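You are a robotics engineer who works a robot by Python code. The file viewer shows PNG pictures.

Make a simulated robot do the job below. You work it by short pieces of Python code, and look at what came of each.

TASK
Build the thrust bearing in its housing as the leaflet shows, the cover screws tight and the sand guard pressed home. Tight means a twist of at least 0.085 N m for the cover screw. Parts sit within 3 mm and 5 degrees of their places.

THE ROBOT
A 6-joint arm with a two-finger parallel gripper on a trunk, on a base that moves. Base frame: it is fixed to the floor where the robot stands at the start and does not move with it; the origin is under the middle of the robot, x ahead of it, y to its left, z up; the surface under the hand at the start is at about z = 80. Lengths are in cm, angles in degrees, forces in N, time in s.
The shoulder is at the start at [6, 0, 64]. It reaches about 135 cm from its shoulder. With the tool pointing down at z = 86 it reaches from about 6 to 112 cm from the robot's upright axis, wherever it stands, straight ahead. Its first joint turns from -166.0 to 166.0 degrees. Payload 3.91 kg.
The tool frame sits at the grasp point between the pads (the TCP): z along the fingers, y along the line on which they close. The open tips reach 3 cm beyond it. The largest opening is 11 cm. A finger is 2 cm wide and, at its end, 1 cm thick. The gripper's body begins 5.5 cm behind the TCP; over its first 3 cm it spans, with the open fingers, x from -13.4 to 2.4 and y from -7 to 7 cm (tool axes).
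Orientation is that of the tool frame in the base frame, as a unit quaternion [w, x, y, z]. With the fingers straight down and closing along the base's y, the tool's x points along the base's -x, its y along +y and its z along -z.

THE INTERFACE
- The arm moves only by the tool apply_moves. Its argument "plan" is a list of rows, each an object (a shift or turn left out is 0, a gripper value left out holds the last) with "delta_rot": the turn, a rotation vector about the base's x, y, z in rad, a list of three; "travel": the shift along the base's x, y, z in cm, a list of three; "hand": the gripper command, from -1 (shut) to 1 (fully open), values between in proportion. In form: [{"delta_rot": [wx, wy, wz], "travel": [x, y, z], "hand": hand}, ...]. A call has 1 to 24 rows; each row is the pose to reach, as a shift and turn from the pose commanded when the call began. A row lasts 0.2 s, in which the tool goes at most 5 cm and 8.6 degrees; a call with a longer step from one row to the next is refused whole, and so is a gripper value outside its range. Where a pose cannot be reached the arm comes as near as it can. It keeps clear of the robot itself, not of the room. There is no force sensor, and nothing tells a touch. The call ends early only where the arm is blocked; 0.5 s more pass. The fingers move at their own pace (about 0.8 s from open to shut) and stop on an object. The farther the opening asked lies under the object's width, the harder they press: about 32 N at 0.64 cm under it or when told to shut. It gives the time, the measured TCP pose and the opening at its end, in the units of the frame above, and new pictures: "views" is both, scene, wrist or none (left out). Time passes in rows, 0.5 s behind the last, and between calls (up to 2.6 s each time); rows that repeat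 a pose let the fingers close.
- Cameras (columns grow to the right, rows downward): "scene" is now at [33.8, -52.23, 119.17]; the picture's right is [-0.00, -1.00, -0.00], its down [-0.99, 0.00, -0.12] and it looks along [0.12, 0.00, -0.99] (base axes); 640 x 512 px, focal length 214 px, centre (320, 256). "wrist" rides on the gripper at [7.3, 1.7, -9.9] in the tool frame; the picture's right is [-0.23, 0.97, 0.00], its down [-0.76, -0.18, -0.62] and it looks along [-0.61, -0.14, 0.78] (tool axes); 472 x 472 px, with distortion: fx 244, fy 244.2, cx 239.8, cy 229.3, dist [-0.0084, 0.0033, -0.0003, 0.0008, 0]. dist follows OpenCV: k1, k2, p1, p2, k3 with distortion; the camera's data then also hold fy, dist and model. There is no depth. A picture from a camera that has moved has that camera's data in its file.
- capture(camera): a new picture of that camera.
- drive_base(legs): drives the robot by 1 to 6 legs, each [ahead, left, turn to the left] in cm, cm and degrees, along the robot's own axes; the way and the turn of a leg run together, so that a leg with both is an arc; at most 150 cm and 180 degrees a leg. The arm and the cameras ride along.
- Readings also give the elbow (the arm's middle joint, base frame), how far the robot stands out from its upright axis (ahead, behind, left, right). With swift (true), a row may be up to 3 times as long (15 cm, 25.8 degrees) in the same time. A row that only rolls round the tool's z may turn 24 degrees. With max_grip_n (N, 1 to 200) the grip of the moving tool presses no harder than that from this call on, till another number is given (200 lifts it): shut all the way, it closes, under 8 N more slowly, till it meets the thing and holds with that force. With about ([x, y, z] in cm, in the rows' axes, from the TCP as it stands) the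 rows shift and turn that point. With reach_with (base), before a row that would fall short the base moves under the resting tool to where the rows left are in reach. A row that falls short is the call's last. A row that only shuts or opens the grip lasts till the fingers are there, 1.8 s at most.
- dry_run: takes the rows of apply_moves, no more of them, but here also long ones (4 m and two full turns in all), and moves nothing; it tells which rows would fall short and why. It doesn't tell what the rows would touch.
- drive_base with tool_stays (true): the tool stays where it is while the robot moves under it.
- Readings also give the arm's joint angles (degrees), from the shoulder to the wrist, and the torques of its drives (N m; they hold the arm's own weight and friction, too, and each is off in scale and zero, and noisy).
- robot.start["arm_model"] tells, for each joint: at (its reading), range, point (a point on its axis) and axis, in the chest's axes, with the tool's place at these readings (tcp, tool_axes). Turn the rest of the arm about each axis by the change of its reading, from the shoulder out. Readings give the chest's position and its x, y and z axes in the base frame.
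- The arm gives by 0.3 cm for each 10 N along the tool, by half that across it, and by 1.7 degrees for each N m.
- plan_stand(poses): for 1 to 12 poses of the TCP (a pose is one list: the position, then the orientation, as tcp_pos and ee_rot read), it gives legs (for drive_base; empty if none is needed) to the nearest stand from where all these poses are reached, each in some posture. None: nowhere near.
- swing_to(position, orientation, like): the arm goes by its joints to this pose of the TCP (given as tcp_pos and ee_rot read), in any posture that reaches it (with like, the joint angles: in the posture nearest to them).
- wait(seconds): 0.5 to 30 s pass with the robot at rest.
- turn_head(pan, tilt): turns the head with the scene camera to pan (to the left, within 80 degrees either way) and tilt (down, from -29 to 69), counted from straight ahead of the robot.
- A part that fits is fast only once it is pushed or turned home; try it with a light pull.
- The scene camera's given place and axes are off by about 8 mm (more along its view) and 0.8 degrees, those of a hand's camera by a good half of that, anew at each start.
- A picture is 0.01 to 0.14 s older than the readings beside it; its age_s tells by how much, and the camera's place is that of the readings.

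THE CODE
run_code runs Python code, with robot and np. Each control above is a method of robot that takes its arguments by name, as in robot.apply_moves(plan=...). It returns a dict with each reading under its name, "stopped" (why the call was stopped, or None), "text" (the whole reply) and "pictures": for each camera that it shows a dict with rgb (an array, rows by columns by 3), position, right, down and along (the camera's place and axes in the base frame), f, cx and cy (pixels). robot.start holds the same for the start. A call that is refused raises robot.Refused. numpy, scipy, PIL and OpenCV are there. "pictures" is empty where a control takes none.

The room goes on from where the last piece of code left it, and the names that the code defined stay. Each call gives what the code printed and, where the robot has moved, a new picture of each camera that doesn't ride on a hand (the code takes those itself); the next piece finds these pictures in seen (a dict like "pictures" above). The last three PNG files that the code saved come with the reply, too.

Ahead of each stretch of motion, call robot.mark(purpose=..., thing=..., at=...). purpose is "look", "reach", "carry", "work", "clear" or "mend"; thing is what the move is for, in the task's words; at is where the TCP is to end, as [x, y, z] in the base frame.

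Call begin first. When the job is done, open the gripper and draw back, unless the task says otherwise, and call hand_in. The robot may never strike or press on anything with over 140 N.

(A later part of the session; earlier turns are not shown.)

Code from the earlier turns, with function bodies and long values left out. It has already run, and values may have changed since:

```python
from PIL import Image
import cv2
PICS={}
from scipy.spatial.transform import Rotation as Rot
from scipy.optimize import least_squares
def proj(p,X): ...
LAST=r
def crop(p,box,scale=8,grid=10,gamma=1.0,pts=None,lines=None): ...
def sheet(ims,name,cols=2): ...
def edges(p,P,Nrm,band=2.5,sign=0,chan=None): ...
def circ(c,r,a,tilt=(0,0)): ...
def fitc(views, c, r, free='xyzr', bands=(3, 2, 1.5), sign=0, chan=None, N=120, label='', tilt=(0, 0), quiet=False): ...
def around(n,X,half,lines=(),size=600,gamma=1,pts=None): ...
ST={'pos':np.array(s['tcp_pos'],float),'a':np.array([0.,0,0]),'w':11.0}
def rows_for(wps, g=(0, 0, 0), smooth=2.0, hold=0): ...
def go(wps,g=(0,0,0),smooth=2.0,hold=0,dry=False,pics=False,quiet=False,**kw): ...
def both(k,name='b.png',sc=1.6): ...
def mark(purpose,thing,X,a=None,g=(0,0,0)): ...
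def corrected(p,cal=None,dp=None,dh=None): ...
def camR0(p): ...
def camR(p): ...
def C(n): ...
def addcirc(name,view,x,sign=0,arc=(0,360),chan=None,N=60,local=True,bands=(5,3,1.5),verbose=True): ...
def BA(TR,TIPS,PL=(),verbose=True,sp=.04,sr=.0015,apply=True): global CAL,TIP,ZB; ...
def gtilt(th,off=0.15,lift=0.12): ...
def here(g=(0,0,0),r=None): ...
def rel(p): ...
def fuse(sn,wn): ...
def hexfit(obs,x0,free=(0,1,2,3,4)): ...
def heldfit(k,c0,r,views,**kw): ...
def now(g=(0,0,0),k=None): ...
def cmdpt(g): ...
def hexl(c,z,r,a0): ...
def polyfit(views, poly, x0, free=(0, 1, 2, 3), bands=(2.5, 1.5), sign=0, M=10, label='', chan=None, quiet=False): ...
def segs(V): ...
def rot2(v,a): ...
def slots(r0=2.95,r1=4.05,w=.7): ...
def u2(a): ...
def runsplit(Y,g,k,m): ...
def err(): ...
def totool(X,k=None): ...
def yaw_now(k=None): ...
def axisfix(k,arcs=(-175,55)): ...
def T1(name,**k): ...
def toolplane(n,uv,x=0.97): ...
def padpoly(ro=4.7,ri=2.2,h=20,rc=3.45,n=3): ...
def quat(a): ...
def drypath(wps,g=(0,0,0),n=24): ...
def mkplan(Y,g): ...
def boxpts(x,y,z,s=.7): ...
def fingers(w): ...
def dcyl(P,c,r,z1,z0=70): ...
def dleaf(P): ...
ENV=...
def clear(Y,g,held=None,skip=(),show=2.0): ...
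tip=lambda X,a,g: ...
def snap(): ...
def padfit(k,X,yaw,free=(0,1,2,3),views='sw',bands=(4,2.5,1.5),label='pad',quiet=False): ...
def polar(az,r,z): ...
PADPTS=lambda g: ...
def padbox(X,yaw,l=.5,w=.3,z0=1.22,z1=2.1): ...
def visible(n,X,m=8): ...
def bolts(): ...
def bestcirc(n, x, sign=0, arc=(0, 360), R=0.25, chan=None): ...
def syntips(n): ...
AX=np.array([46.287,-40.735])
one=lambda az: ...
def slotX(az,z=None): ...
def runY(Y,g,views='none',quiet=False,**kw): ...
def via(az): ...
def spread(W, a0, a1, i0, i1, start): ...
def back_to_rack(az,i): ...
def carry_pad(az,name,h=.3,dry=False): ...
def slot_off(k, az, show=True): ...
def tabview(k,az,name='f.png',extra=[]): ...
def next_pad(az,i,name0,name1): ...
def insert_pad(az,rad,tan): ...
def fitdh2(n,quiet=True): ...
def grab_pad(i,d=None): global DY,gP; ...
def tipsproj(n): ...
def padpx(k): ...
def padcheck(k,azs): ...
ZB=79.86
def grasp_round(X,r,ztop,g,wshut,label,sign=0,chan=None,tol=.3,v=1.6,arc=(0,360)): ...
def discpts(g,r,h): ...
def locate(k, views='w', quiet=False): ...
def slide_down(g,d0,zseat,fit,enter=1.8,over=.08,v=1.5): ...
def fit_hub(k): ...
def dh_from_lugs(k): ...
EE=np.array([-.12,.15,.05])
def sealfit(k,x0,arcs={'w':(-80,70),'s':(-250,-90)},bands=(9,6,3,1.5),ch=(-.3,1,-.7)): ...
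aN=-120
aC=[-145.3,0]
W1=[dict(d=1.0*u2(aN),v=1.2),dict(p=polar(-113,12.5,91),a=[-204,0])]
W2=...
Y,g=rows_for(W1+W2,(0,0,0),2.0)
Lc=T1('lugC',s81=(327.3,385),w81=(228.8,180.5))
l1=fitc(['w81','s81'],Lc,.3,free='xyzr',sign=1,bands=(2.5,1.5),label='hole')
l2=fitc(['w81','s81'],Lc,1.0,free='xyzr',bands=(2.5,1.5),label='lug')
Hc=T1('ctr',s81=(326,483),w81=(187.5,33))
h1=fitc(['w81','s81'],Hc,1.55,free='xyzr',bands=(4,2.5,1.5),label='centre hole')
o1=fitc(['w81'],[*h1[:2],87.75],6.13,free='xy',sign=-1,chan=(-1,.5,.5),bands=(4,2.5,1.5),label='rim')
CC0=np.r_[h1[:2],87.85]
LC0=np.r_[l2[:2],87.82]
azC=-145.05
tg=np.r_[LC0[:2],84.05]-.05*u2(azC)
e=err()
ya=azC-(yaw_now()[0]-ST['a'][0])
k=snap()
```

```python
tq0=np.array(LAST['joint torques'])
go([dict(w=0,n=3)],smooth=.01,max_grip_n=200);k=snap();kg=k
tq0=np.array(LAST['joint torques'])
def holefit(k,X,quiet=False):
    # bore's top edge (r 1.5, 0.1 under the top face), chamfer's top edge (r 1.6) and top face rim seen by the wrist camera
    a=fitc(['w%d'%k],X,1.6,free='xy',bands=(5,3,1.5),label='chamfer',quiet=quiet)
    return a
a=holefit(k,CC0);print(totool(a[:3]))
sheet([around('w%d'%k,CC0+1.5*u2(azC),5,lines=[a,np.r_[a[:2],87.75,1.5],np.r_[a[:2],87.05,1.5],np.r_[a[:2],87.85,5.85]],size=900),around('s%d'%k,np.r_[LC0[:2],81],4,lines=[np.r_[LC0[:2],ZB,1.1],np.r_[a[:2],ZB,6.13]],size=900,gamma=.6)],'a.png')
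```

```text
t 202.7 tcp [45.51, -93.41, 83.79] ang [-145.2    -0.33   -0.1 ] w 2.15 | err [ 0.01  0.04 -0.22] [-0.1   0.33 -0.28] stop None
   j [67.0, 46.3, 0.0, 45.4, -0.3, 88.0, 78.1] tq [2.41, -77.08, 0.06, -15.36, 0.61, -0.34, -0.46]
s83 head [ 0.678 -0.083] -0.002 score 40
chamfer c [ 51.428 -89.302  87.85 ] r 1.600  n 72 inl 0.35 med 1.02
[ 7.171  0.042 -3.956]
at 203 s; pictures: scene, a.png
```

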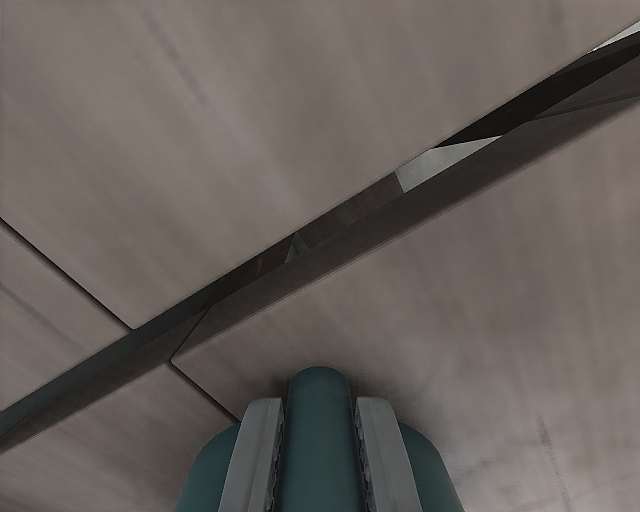

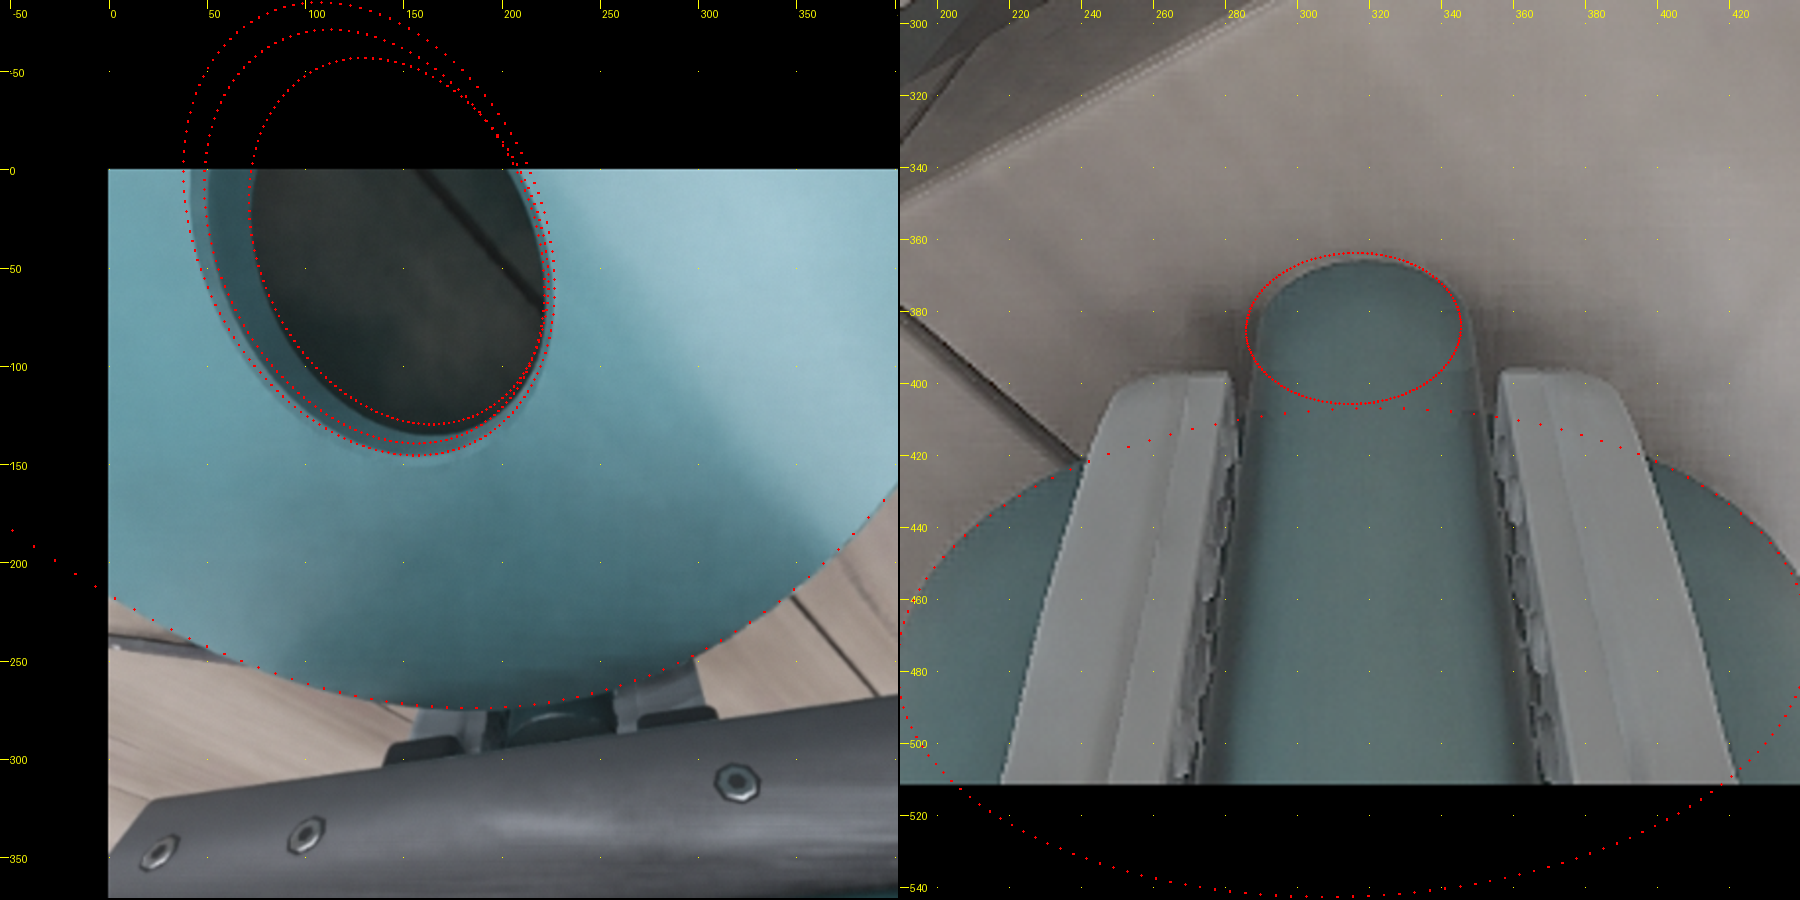

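```python
mark('carry','cover',polar(-143.5,7.1,88.2),[-143.5,0])
go([dict(d=[0,0,1.0],v=.5),dict(d=[0,0.3,1.6],v=1.2)],smooth=1.0);k=snap()
print(np.array(LAST['joint torques'])-tq0,yaw_now(),yaw_now(kg))
A=PICS['w%d'%kg]['rgb'];B=PICS['w%d'%k]['rgb']
gA=cv2.cvtColor(A,cv2.COLOR_RGB2GRAY);gB=cv2.cvtColor(B,cv2.COLOR_RGB2GRAY)
im1=Image.fromarray(np.dstack([gA,gB,gB])).resize((900,900),Image.BICUBIC)
A=PICS['s%d'%kg]['rgb'];B=PICS['s%d'%k]['rgb']
gA=cv2.cvtColor(A,cv2.COLOR_RGB2GRAY);gB=cv2.cvtColor(B,cv2.COLOR_RGB2GRAY)
im2=Image.fromarray(np.dstack([gA,gB,gB])).crop((170,212,470,512)).resize((900,900),Image.BICUBIC)
sheet([im1,im2],'a.png');both(k)
```

```text
t 205.0 tcp [45.43, -93.12, 86.71] ang [-144.98   -0.04   -0.25] w 2.14 | err [-0.07  0.03  0.1 ] [ 0.18  0.18 -0.06] stop None
   j [67.1, 46.2, 0.0, 42.7, 0.0, 91.1, 77.8] tq [2.46, -90.16, -0.22, -19.53, 0.43, 0.18, -0.35]
s84 head [0.685 0.022] -0.002 score 37
[  0.05 -13.08  -0.28  -4.17  -0.18   0.52   0.11] [-144.977    0.021   -0.221] [-145.154   -0.253   -0.057]
at 205 s; pictures: scene, a.png, b.png
```

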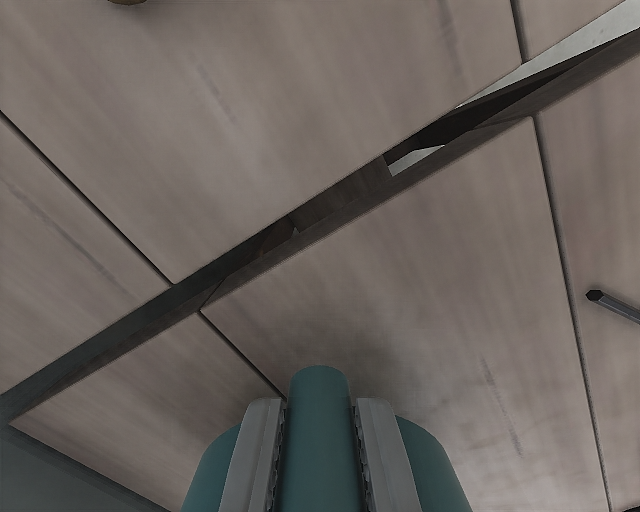

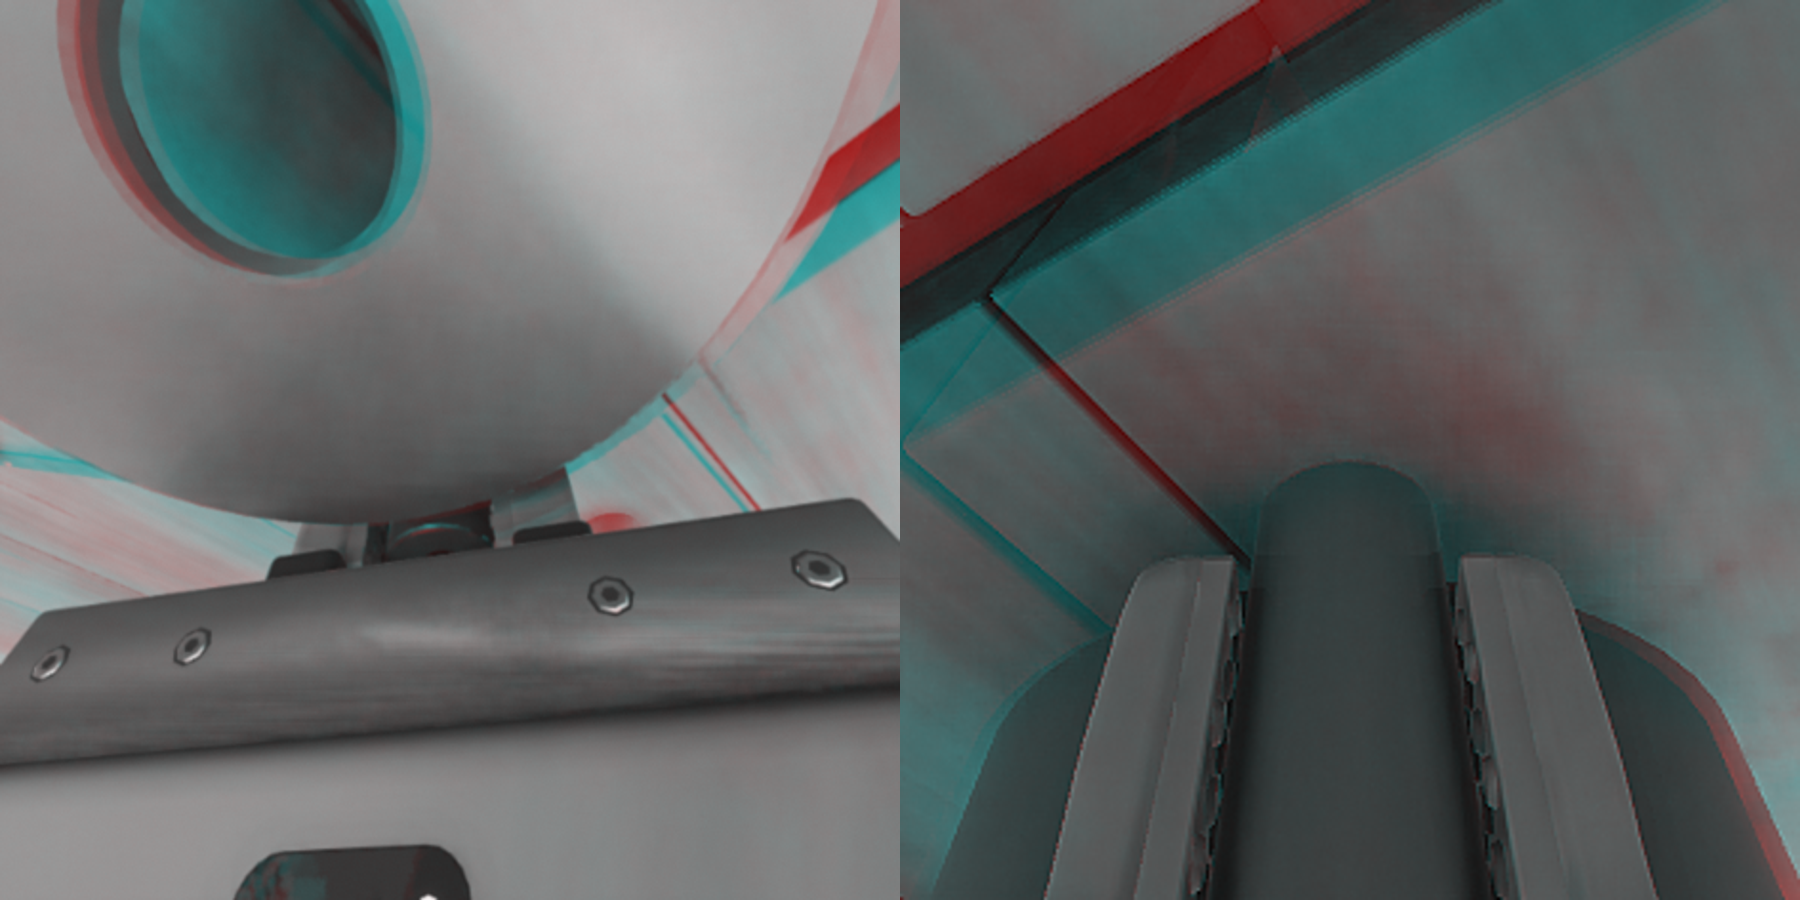

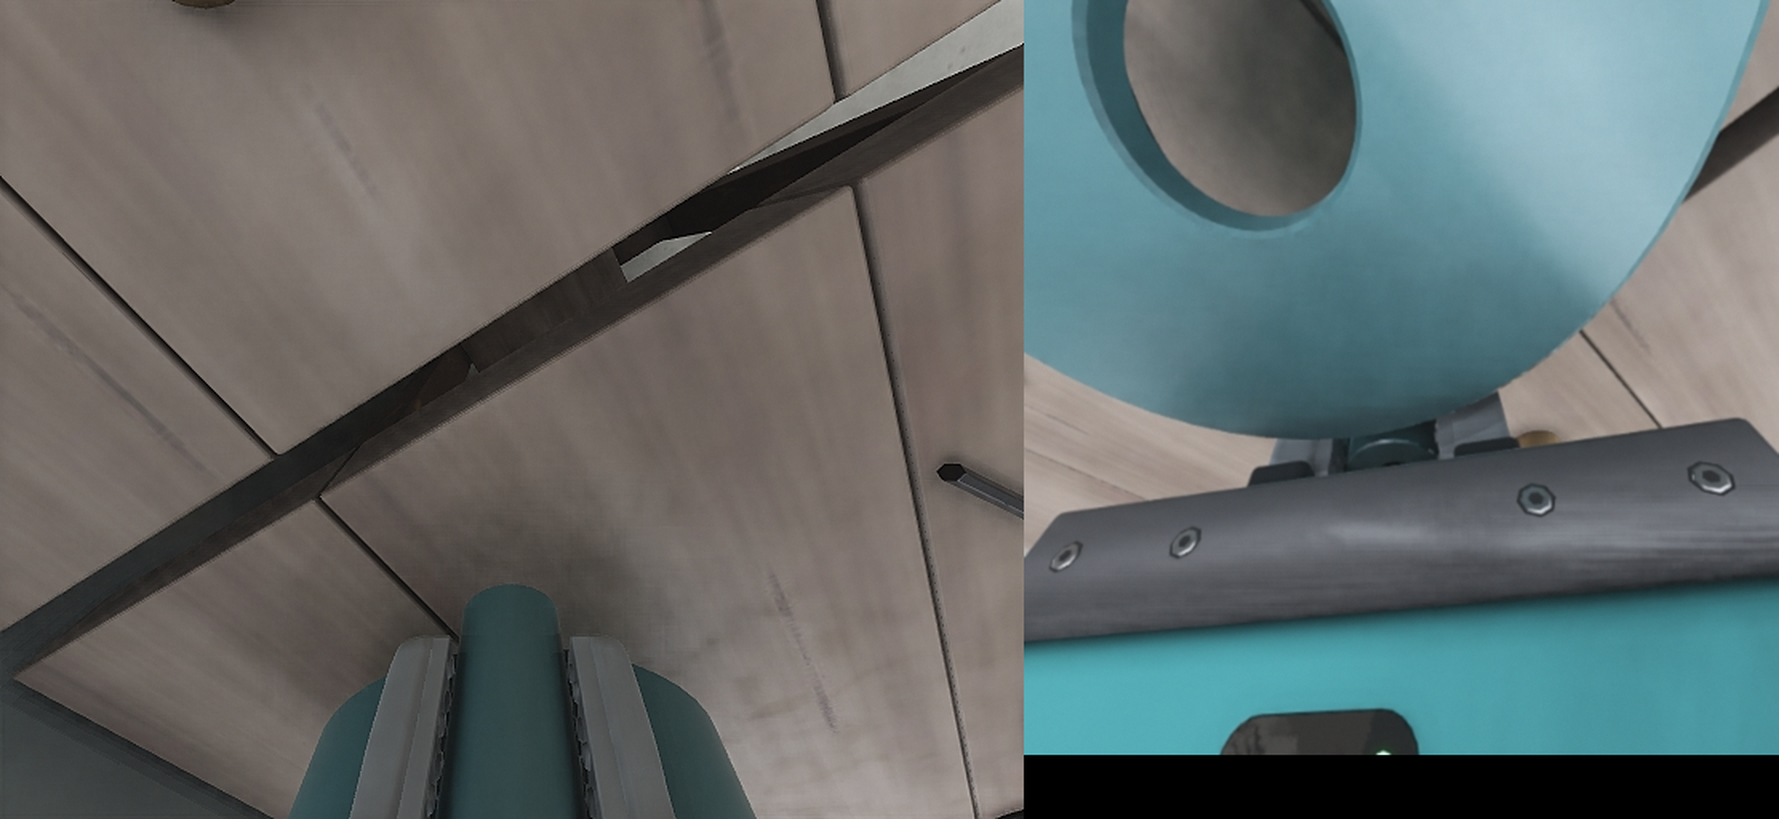

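```python
sheet([crop(PICS['w83'],(20,0,260,170),3.75,20,gamma=1),crop(PICS['w84'],(20,0,260,170),3.75,20),crop(PICS['w83'],(232,0,472,300),3,20),crop(PICS['w84'],(232,0,472,300),3,20)],'a.png',2)
```

```text
at 205 s; pictures: a.png
```

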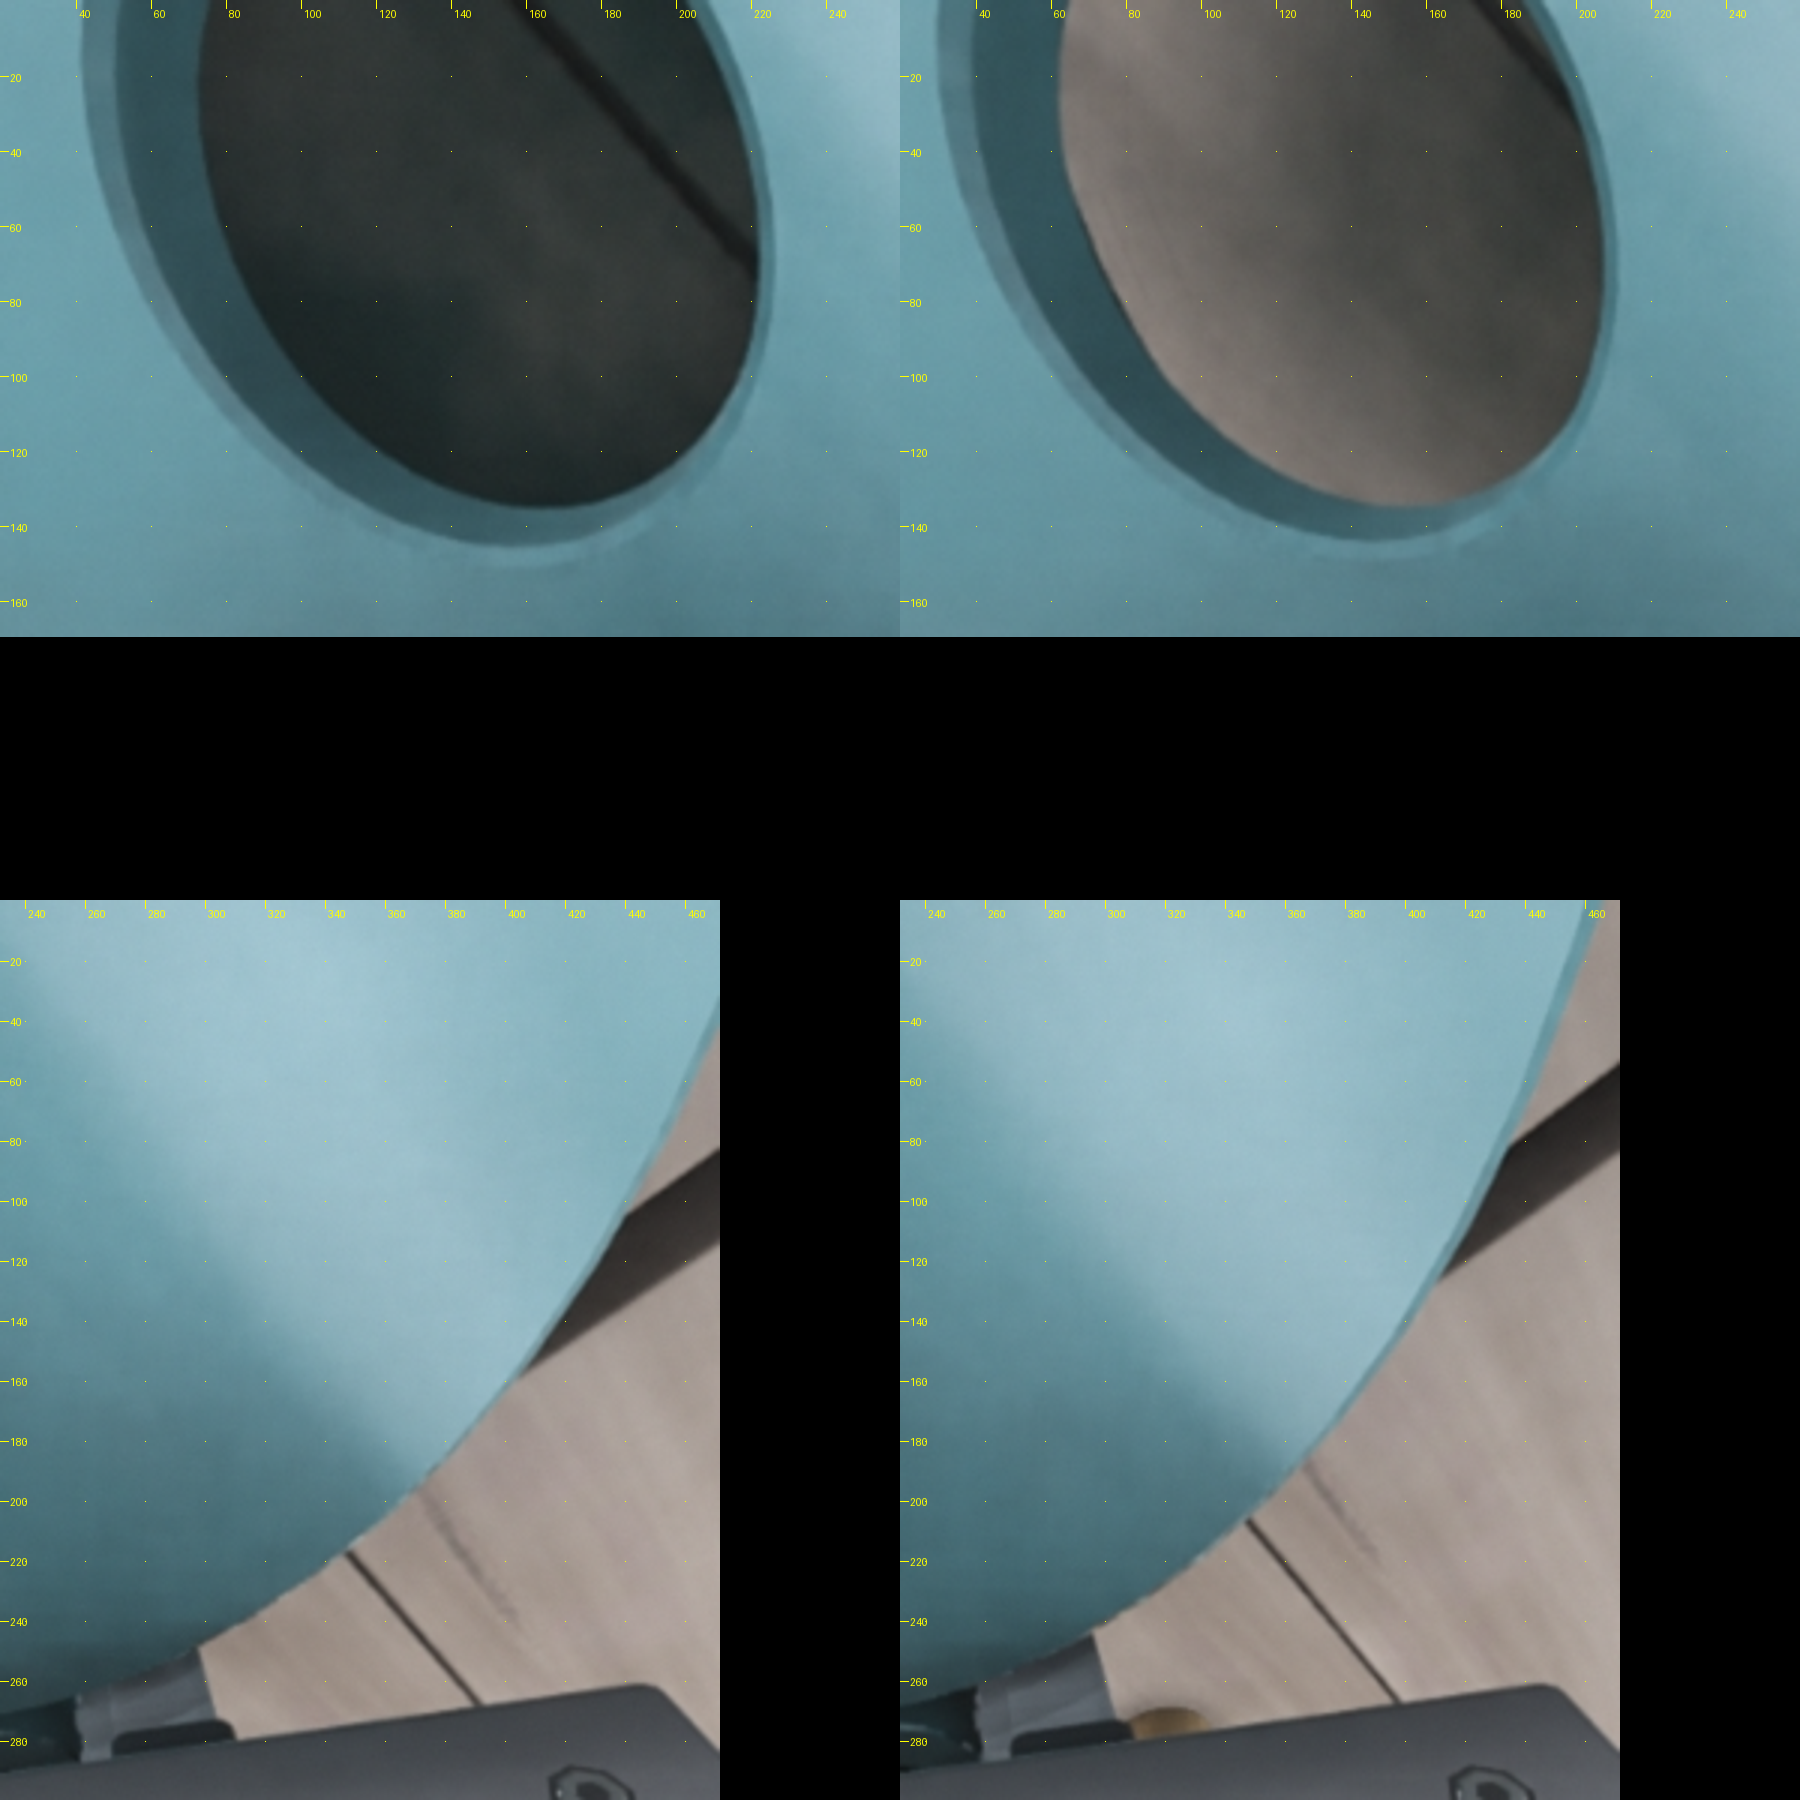

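```python
# cover model: origin at the top face's centre, local x toward the gripped lug; features (dz, r, arc from, arc to, sign, channel)
def covR(x): return Rot.from_rotvec([x[3],x[4],0]).as_matrix()
def cov_edges(n,x,F,az,band):
    p=C(n);out=[]
    for j,(dz,r,a0,a1,sg,chn) in enumerate(F):
        aa=np.radians(np.linspace(a0,a1,50)+az)
        P,Nn=circ(x[:3]+covR(x)@[0,0,dz],r,aa,x[3:5]);uv,nn,ok,b=edges(p,P,Nn,band,sg,chn);out.append((j,p,aa[ok],uv[ok],nn[ok]))
    return out
def cov_res(x,F,E): return np.concatenate([((proj(p,circ(x[:3]+covR(x)@[0,0,F[j][0]],F[j][1],a,x[3:5])[0])-uv)*nn).sum(1) for j,p,a,uv,nn in E])
def cov_draw(n,x,F,az):
    p=C(n);return [proj(p,circ(x[:3]+covR(x)@[0,0,f[0]],f[1],np.radians(np.linspace(f[2],f[3],40)+az),x[3:5])[0]) for f in F]
gch=(0,.5,.5);tch=(-1,.5,.5)
F=[[0,1.6,35,115,1,gch],[-.1,1.5,0,115,1,gch],[-.1,1.5,-100,-45,1,tch],[-.75,1.5,-10,100,1,tch],[0,5.85,-45,-20,-1,tch],[0,5.85,20,40,-1,tch],[0,5.85,-10,10,-1,gch],[-.3,6.15,-85,-62,-1,tch]]
x=np.r_[51.37,-89.38,87.85,0,0]
crop(PICS['w83'],(0,0,472,320),3.5,20,lines=cov_draw('w83',x,F,azC)).save('a.png')
```

```text
at 205 s; pictures: a.png
```

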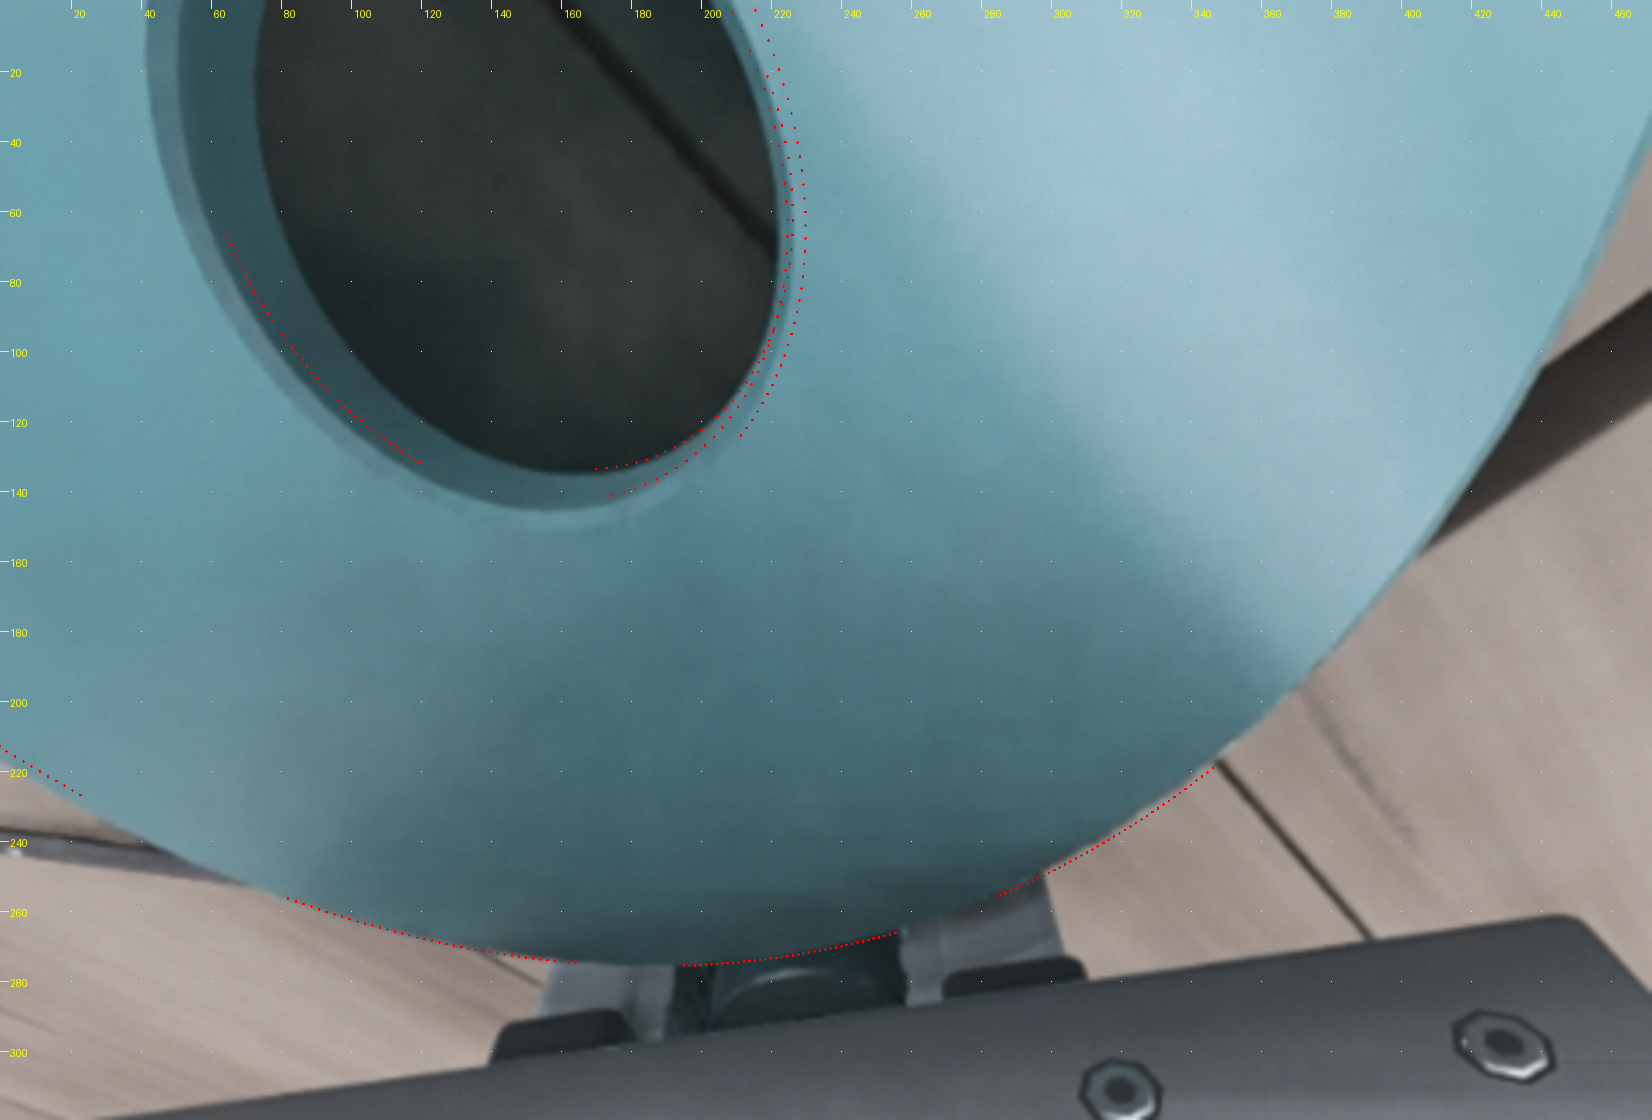

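```python
F=[[0,1.6,-125,-45,1,gch],[-.1,1.52,-125,0,1,gch],[-.1,1.52,45,105,1,tch],[-.75,1.52,-120,10,1,tch],[0,5.85,-68,-20,-1,tch],[0,5.85,20,48,-1,tch],[0,5.85,-10,10,-1,gch],[-.3,6.15,62,85,-1,tch]]
x=np.r_[51.34,-89.38,87.85,0,0]
def setF(q):
    G=[list(f) for f in F];G[0][1]=q[0];G[1][:2]=G[2][:2]=[-(q[0]-q[1]),q[1]];G[3][:2]=[q[2],q[1]]
    for j in(4,5,6): G[j][1]=q[3]
    G[7][:2]=[-(q[4]-q[3]),q[4]];return G
q=np.array([1.6,1.52,-.75,5.85,6.15])
for band in (6,3,1.5,1.5):
    E=cov_edges('w83',x,setF(q),azC,band)
    so=least_squares(lambda y:cov_res(np.r_[y[:3],0,0],setF(y[3:]),E)if False else cov_res(np.r_[y[:2],87.85,0,0],setF(y[2:]),E),np.r_[x[:2],q],loss='cauchy',f_scale=max(.4,band/4));x[:2]=so.x[:2];q=so.x[2:]
print(x,q,len(so.fun),np.mean(abs(so.fun)<.5));F=setF(q);x83=x.copy()
def covfit(k,x0,az,bands=(5,3,1.5),free=(0,1,2,3,4),quiet=False):
    x=np.array(x0,float);free=list(free)
    for band in bands:
        E=cov_edges('w%d'%k,x,F,az,band)
        def res(y):
            z=x.copy();z[free]=y;return cov_res(z,F,E)
        so=least_squares(res,x[free],loss='cauchy',f_scale=max(.4,band/4));x[free]=so.x
    c=C('w%d'%k);up=covR(x)@[0,0,1]
    if not quiet: print(k,'top',x[:3],'in tool',totool(x[:3],k),'tilt deg',np.degrees(x[3:]),'up in tool',np.degrees((up@c['Rt'])[:2]),'n',len(so.fun),'inl %.2f'%np.mean(abs(so.fun)<.5))
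    return x
x=covfit(83,x83,azC);g83=totool(x83[:3],83)
covfit(82,x83,azC);covfit(81,x83,azC)
x84=covfit(84,np.r_[now(g83+[0,-.3,0],84),0,0],azC+2.5,bands=(8,5,3,1.5))
sheet([crop(PICS['w83'],(0,0,472,300),2.1,20,lines=cov_draw('w83',x83,F,azC)),crop(PICS['w84'],(0,0,472,300),2.1,20,lines=cov_draw('w84',x84,F,azC))],'a.png')
```

```text
[ 51.328 -89.363  87.85    0.      0.   ] [ 1.488  1.488 -0.693  5.799  5.98 ] 383 0.8772845953002611
83 top [ 51.33  -89.365  87.852] in tool [ 7.054  0.038 -3.957] tilt deg [0.089 0.063] up in tool [-0.252  0.052] n 381 inl 0.92
82 top [ 51.364 -89.401  87.84 ] in tool [ 7.072  0.125 -3.975] tilt deg [ 0.006 -0.003] up in tool [-0.195  0.031] n 364 inl 0.95
81 top [ 51.32  -89.488  88.321] in tool [ 7.432 -0.335  3.825] tilt deg [ 3.788 -3.497] up in tool [-5.191  1.155] n 363 inl 0.66
84 top [ 51.117 -88.837  90.546] in tool [ 7.116 -0.24  -3.832] tilt deg [-0.176  0.663] up in tool [0.665 0.016] n 390 inl 0.92
at 205 s; pictures: a.png
```

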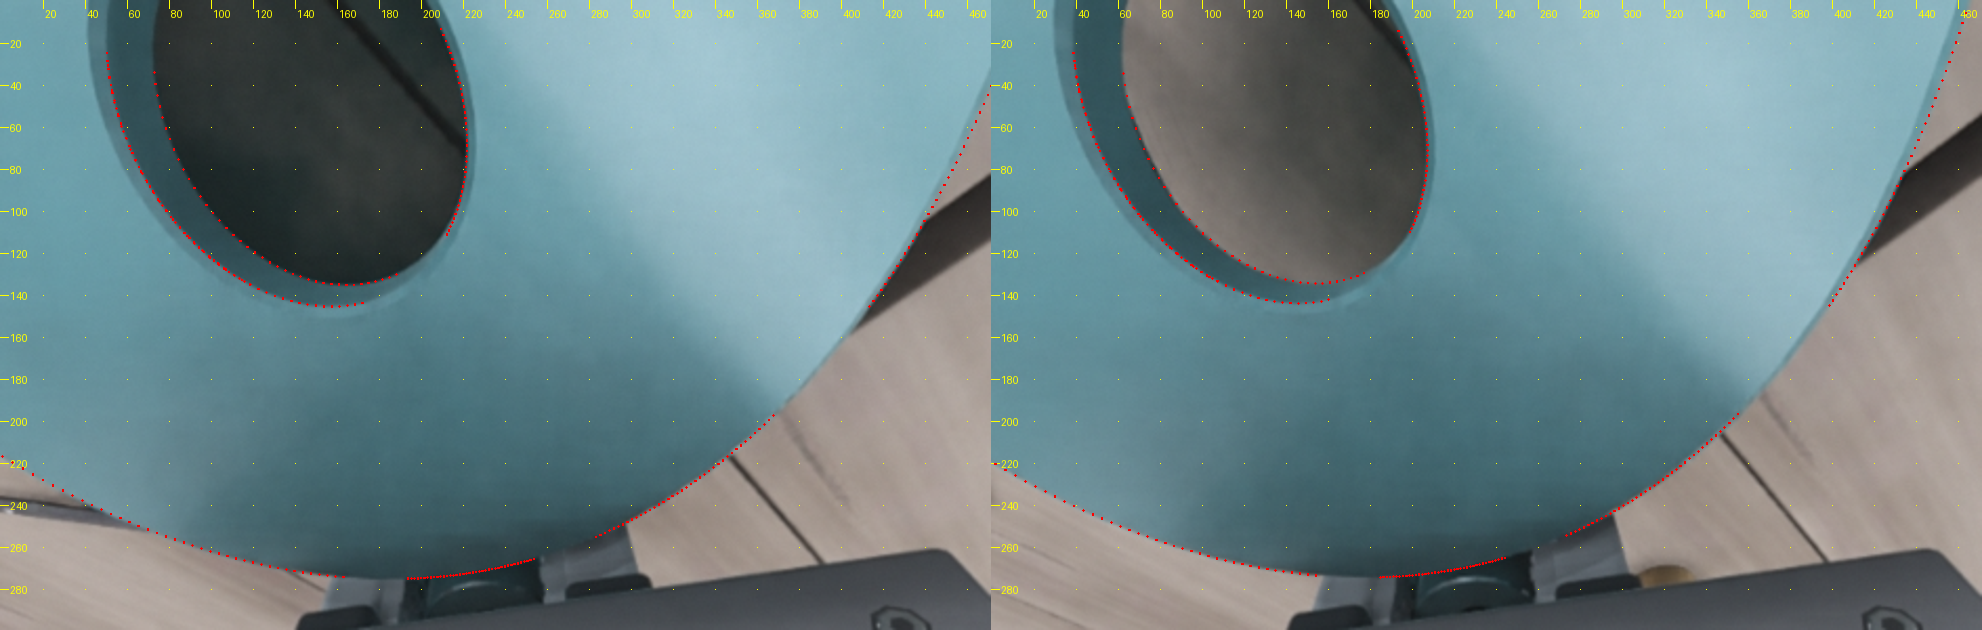

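```python
gV=totool(x84[:3],84)+[0,0,0];gB=gV+8.0*np.array([-np.radians(.665),0,1]);print(gV,gB)
aV=[-145.8,0.7,0]
def coverpts(gB):
    a=np.linspace(0,2*np.pi,24,endpoint=False);P=[np.c_[gB[0]+6.15*np.cos(a),gB[1]+6.15*np.sin(a),np.full(24,gB[2]-z)] for z in(0,4,8)]
    for b in(60,-60,180):
        P+=[np.c_[gB[0]+7.2*np.cos(np.radians(b))+1.1*np.cos(a),gB[1]+7.2*np.sin(np.radians(b))+1.1*np.sin(a),np.full(24,gB[2]-z)] for z in(0,4,8)]
    return np.vstack(P)
c0=cmdpt(gB)
W=[dict(p=c0+[-2,6,6],v=2.6),dict(p=np.r_[AX+[-.5,-18],96.8],a=aV,v=3.2),dict(p=np.r_[AX+[0,-.5],97.0],v=3.0),dict(p=np.r_[AX,95.5]-EE,v=1.8),dict(p=np.r_[AX,90.6]-EE,v=1.8)]
Y,g=rows_for(W,gB,2.6)
clear(Y,g,held=coverpts(gB),skip=[('held','cover'),('fing','cover'),('palm','cover'),('head','cover'),('wcam','cover')],show=5);print(drypath(W,gB))
print(Y[:,:3].round(1))
```

```text
[ 7.116 -0.24  -3.832] [ 7.023 -0.24   4.168]
24 rows; near: {('fing', 'shaft'): (4.97, 22), ('fing', 'bench'): (4.1, 24), ('fing', 'stack'): (2.45, 23), ('held', 'shaft'): (1.81, 15), ('held', 'bench'): (2.93, 24), ('held', 'stack'): (1.54, 23)}
every row is in reach
[[ 51.  -88.6  82.8]
 [ 50.7 -87.6  83.8]
 [ 50.1 -86.   85.4]
 [ 49.6 -84.1  87.1]
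 [ 49.  -81.9  88.6]
 [ 48.6 -79.2  89.7]
 [ 48.2 -76.3  90.7]
 [ 47.8 -73.4  91.7]
 [ 47.4 -70.5  92.7]
 [ 47.  -67.5  93.8]
 [ 46.6 -64.6  94.8]
 [ 46.2 -61.7  95.8]
 [ 46.  -58.8  96.5]
 [ 45.9 -55.9  96.8]
 [ 46.  -52.9  96.9]
 [ 46.  -50.   96.9]
 [ 46.1 -47.1  96.9]
 [ 46.2 -44.2  96.9]
 [ 46.3 -42.1  96.4]
 [ 46.4 -41.   95.2]
 [ 46.4 -40.9  93.5]
 [ 46.4 -40.9  91.9]
 [ 46.4 -40.9  90.9]
 [ 46.4 -40.9  90.6]]
at 205 s; pictures: scene
```

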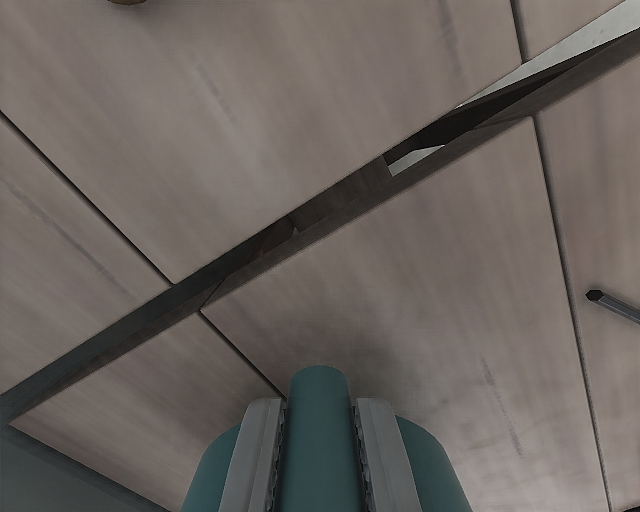

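```python
runY(Y,g);k=snap()
x85=covfit(k,np.r_[now(gV),0,0],-143.5,bands=(8,5,3,1.5))
print('top',x85[:2]-AX,'bottom',(x85[:3]-8*covR(x85)@[0,0,1])-np.r_[AX,0]);both(k)
```

```text
t 210.3 tcp [40.49, -44.9, 94.83] ang [-145.81    0.72   -0.02] w 2.16 | err [-0.2   0.16  0.2 ] [ 0.03 -0.01 -0.01] stop None
   j [52.9, -2.5, 0.0, 105.9, 0.8, 76.4, 92.8] tq [1.46, -32.31, -0.33, -19.78, 0.42, -0.23, -0.27]
s85 head [0.697 0.016] -0.012 score 43
85 top [ 46.173 -40.743  98.734] in tool [ 7.12  -0.246 -3.829] tilt deg [ 0.106 -0.043] up in tool [0.69  0.054] n 387 inl 0.94
top [-0.114 -0.008] bottom [-0.108  0.007 90.734]
at 210 s; pictures: scene, b.png
```

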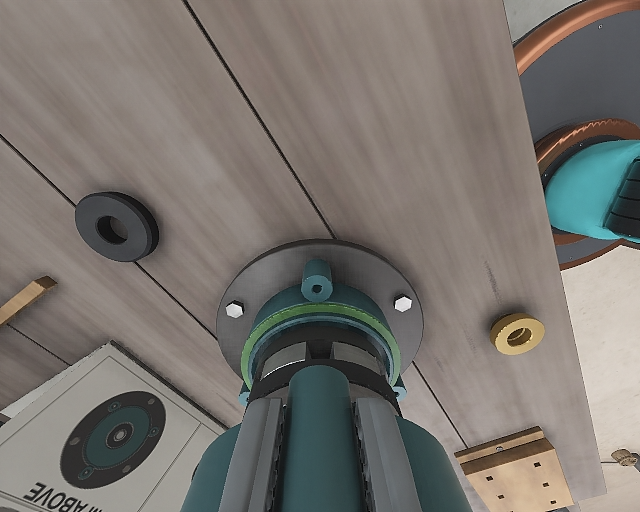

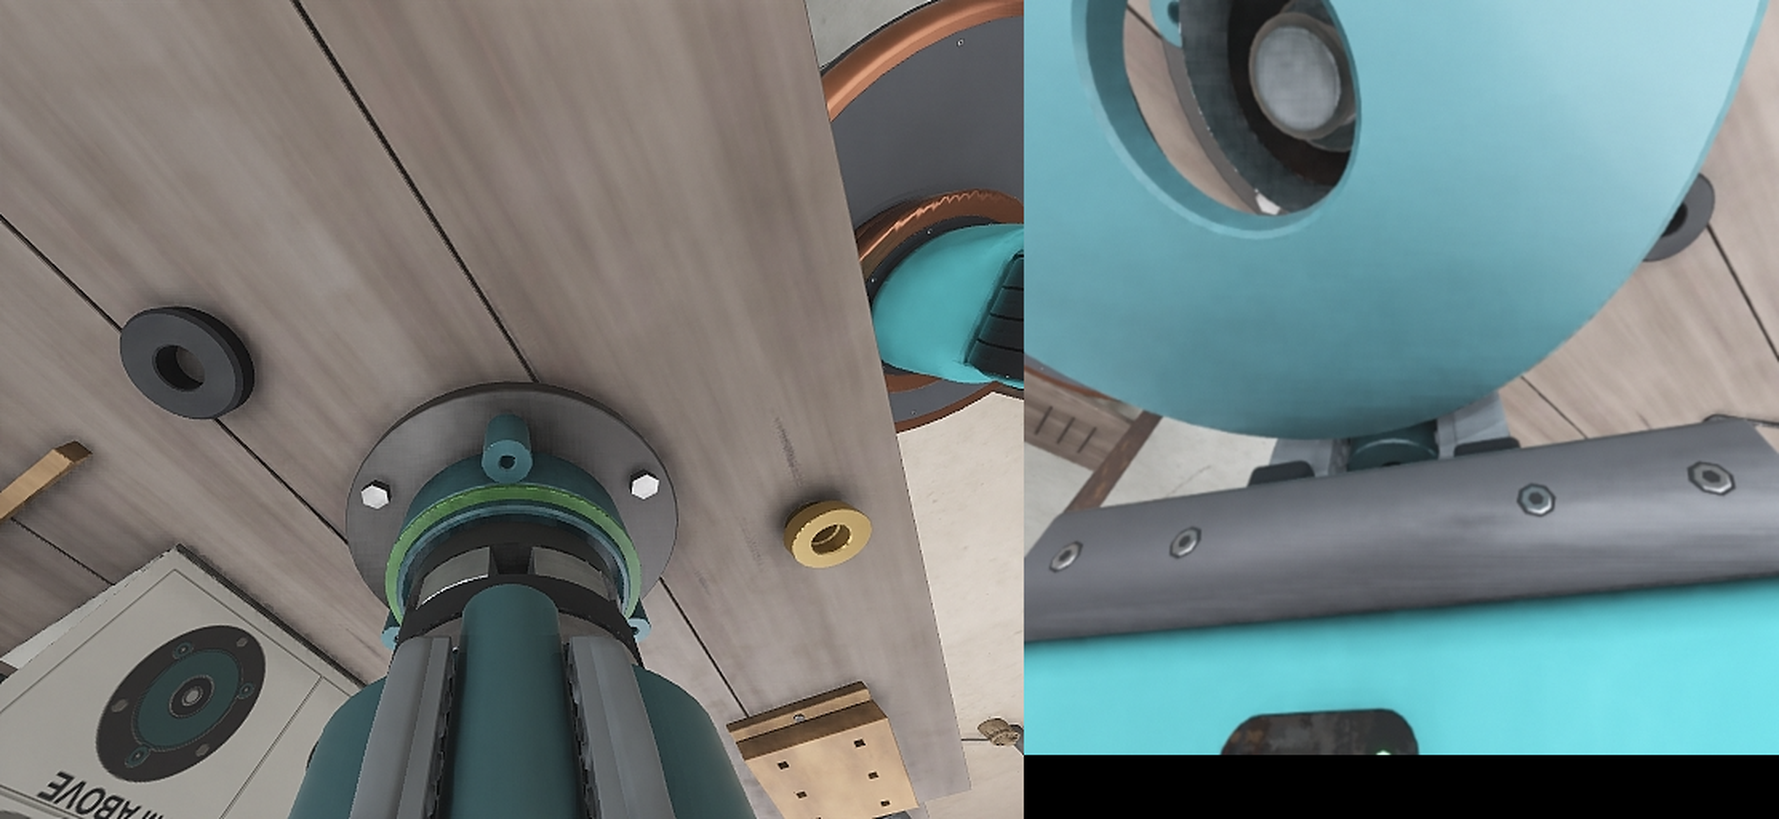

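```python
sh=fitc(['w%d'%k],np.r_[AX,95.0],.8,free='xyr',sign=-1,bands=(4,2.5,1.5),label='shaft top');print(sh[:2]-AX)
im1=around('w%d'%k,np.r_[AX,95],2,lines=[sh,np.r_[sh[:2],94.8,.98]],size=800,gamma=.7)
d=sh[:2]-x85[:2];print('correction',d)
d=0.5*(d+(AX-x85[:2]))
go([dict(d=[d[0],d[1],-1.2],v=1.2),dict(d=[0,0,-4.2],v=1.3)],gB,smooth=1.5);k=snap()
x86=covfit(k,np.r_[now(gV),0,0],-143.5,bands=(5,3,1.5))
print('top',x86[:2]-AX,'bottom',(x86[:3]-8*covR(x86)@[0,0,1])-np.r_[AX,0]);both(k);im1.save('a.png')
```

```text
shaft top c [ 46.271 -40.704  95.   ] r 0.788  n 117 inl 0.83 med 0.20
[-0.016  0.031]
correction [0.098 0.039]
t 212.5 tcp [40.65, -44.88, 89.19] ang [-145.81    0.72   -0.02] w 2.16 | err [-0.15  0.16 -0.04] [ 0.03 -0.01 -0.01] stop None
   j [52.8, -1.3, 0.0, 110.6, 0.8, 70.5, 92.8] tq [1.76, -32.67, -0.99, -19.86, 0.45, -0.16, -0.4]
s86 head [ 0.695 -0.07 ] -0.018 score 48
86 top [ 46.388 -40.834  93.157] in tool [ 7.108 -0.186 -3.817] tilt deg [0.693 0.332] up in tool [0.654 0.746] n 256 inl 0.89
top [ 0.101 -0.099] bottom [ 0.054 -0.002 85.157]
at 213 s; pictures: scene, b.png, a.png
```

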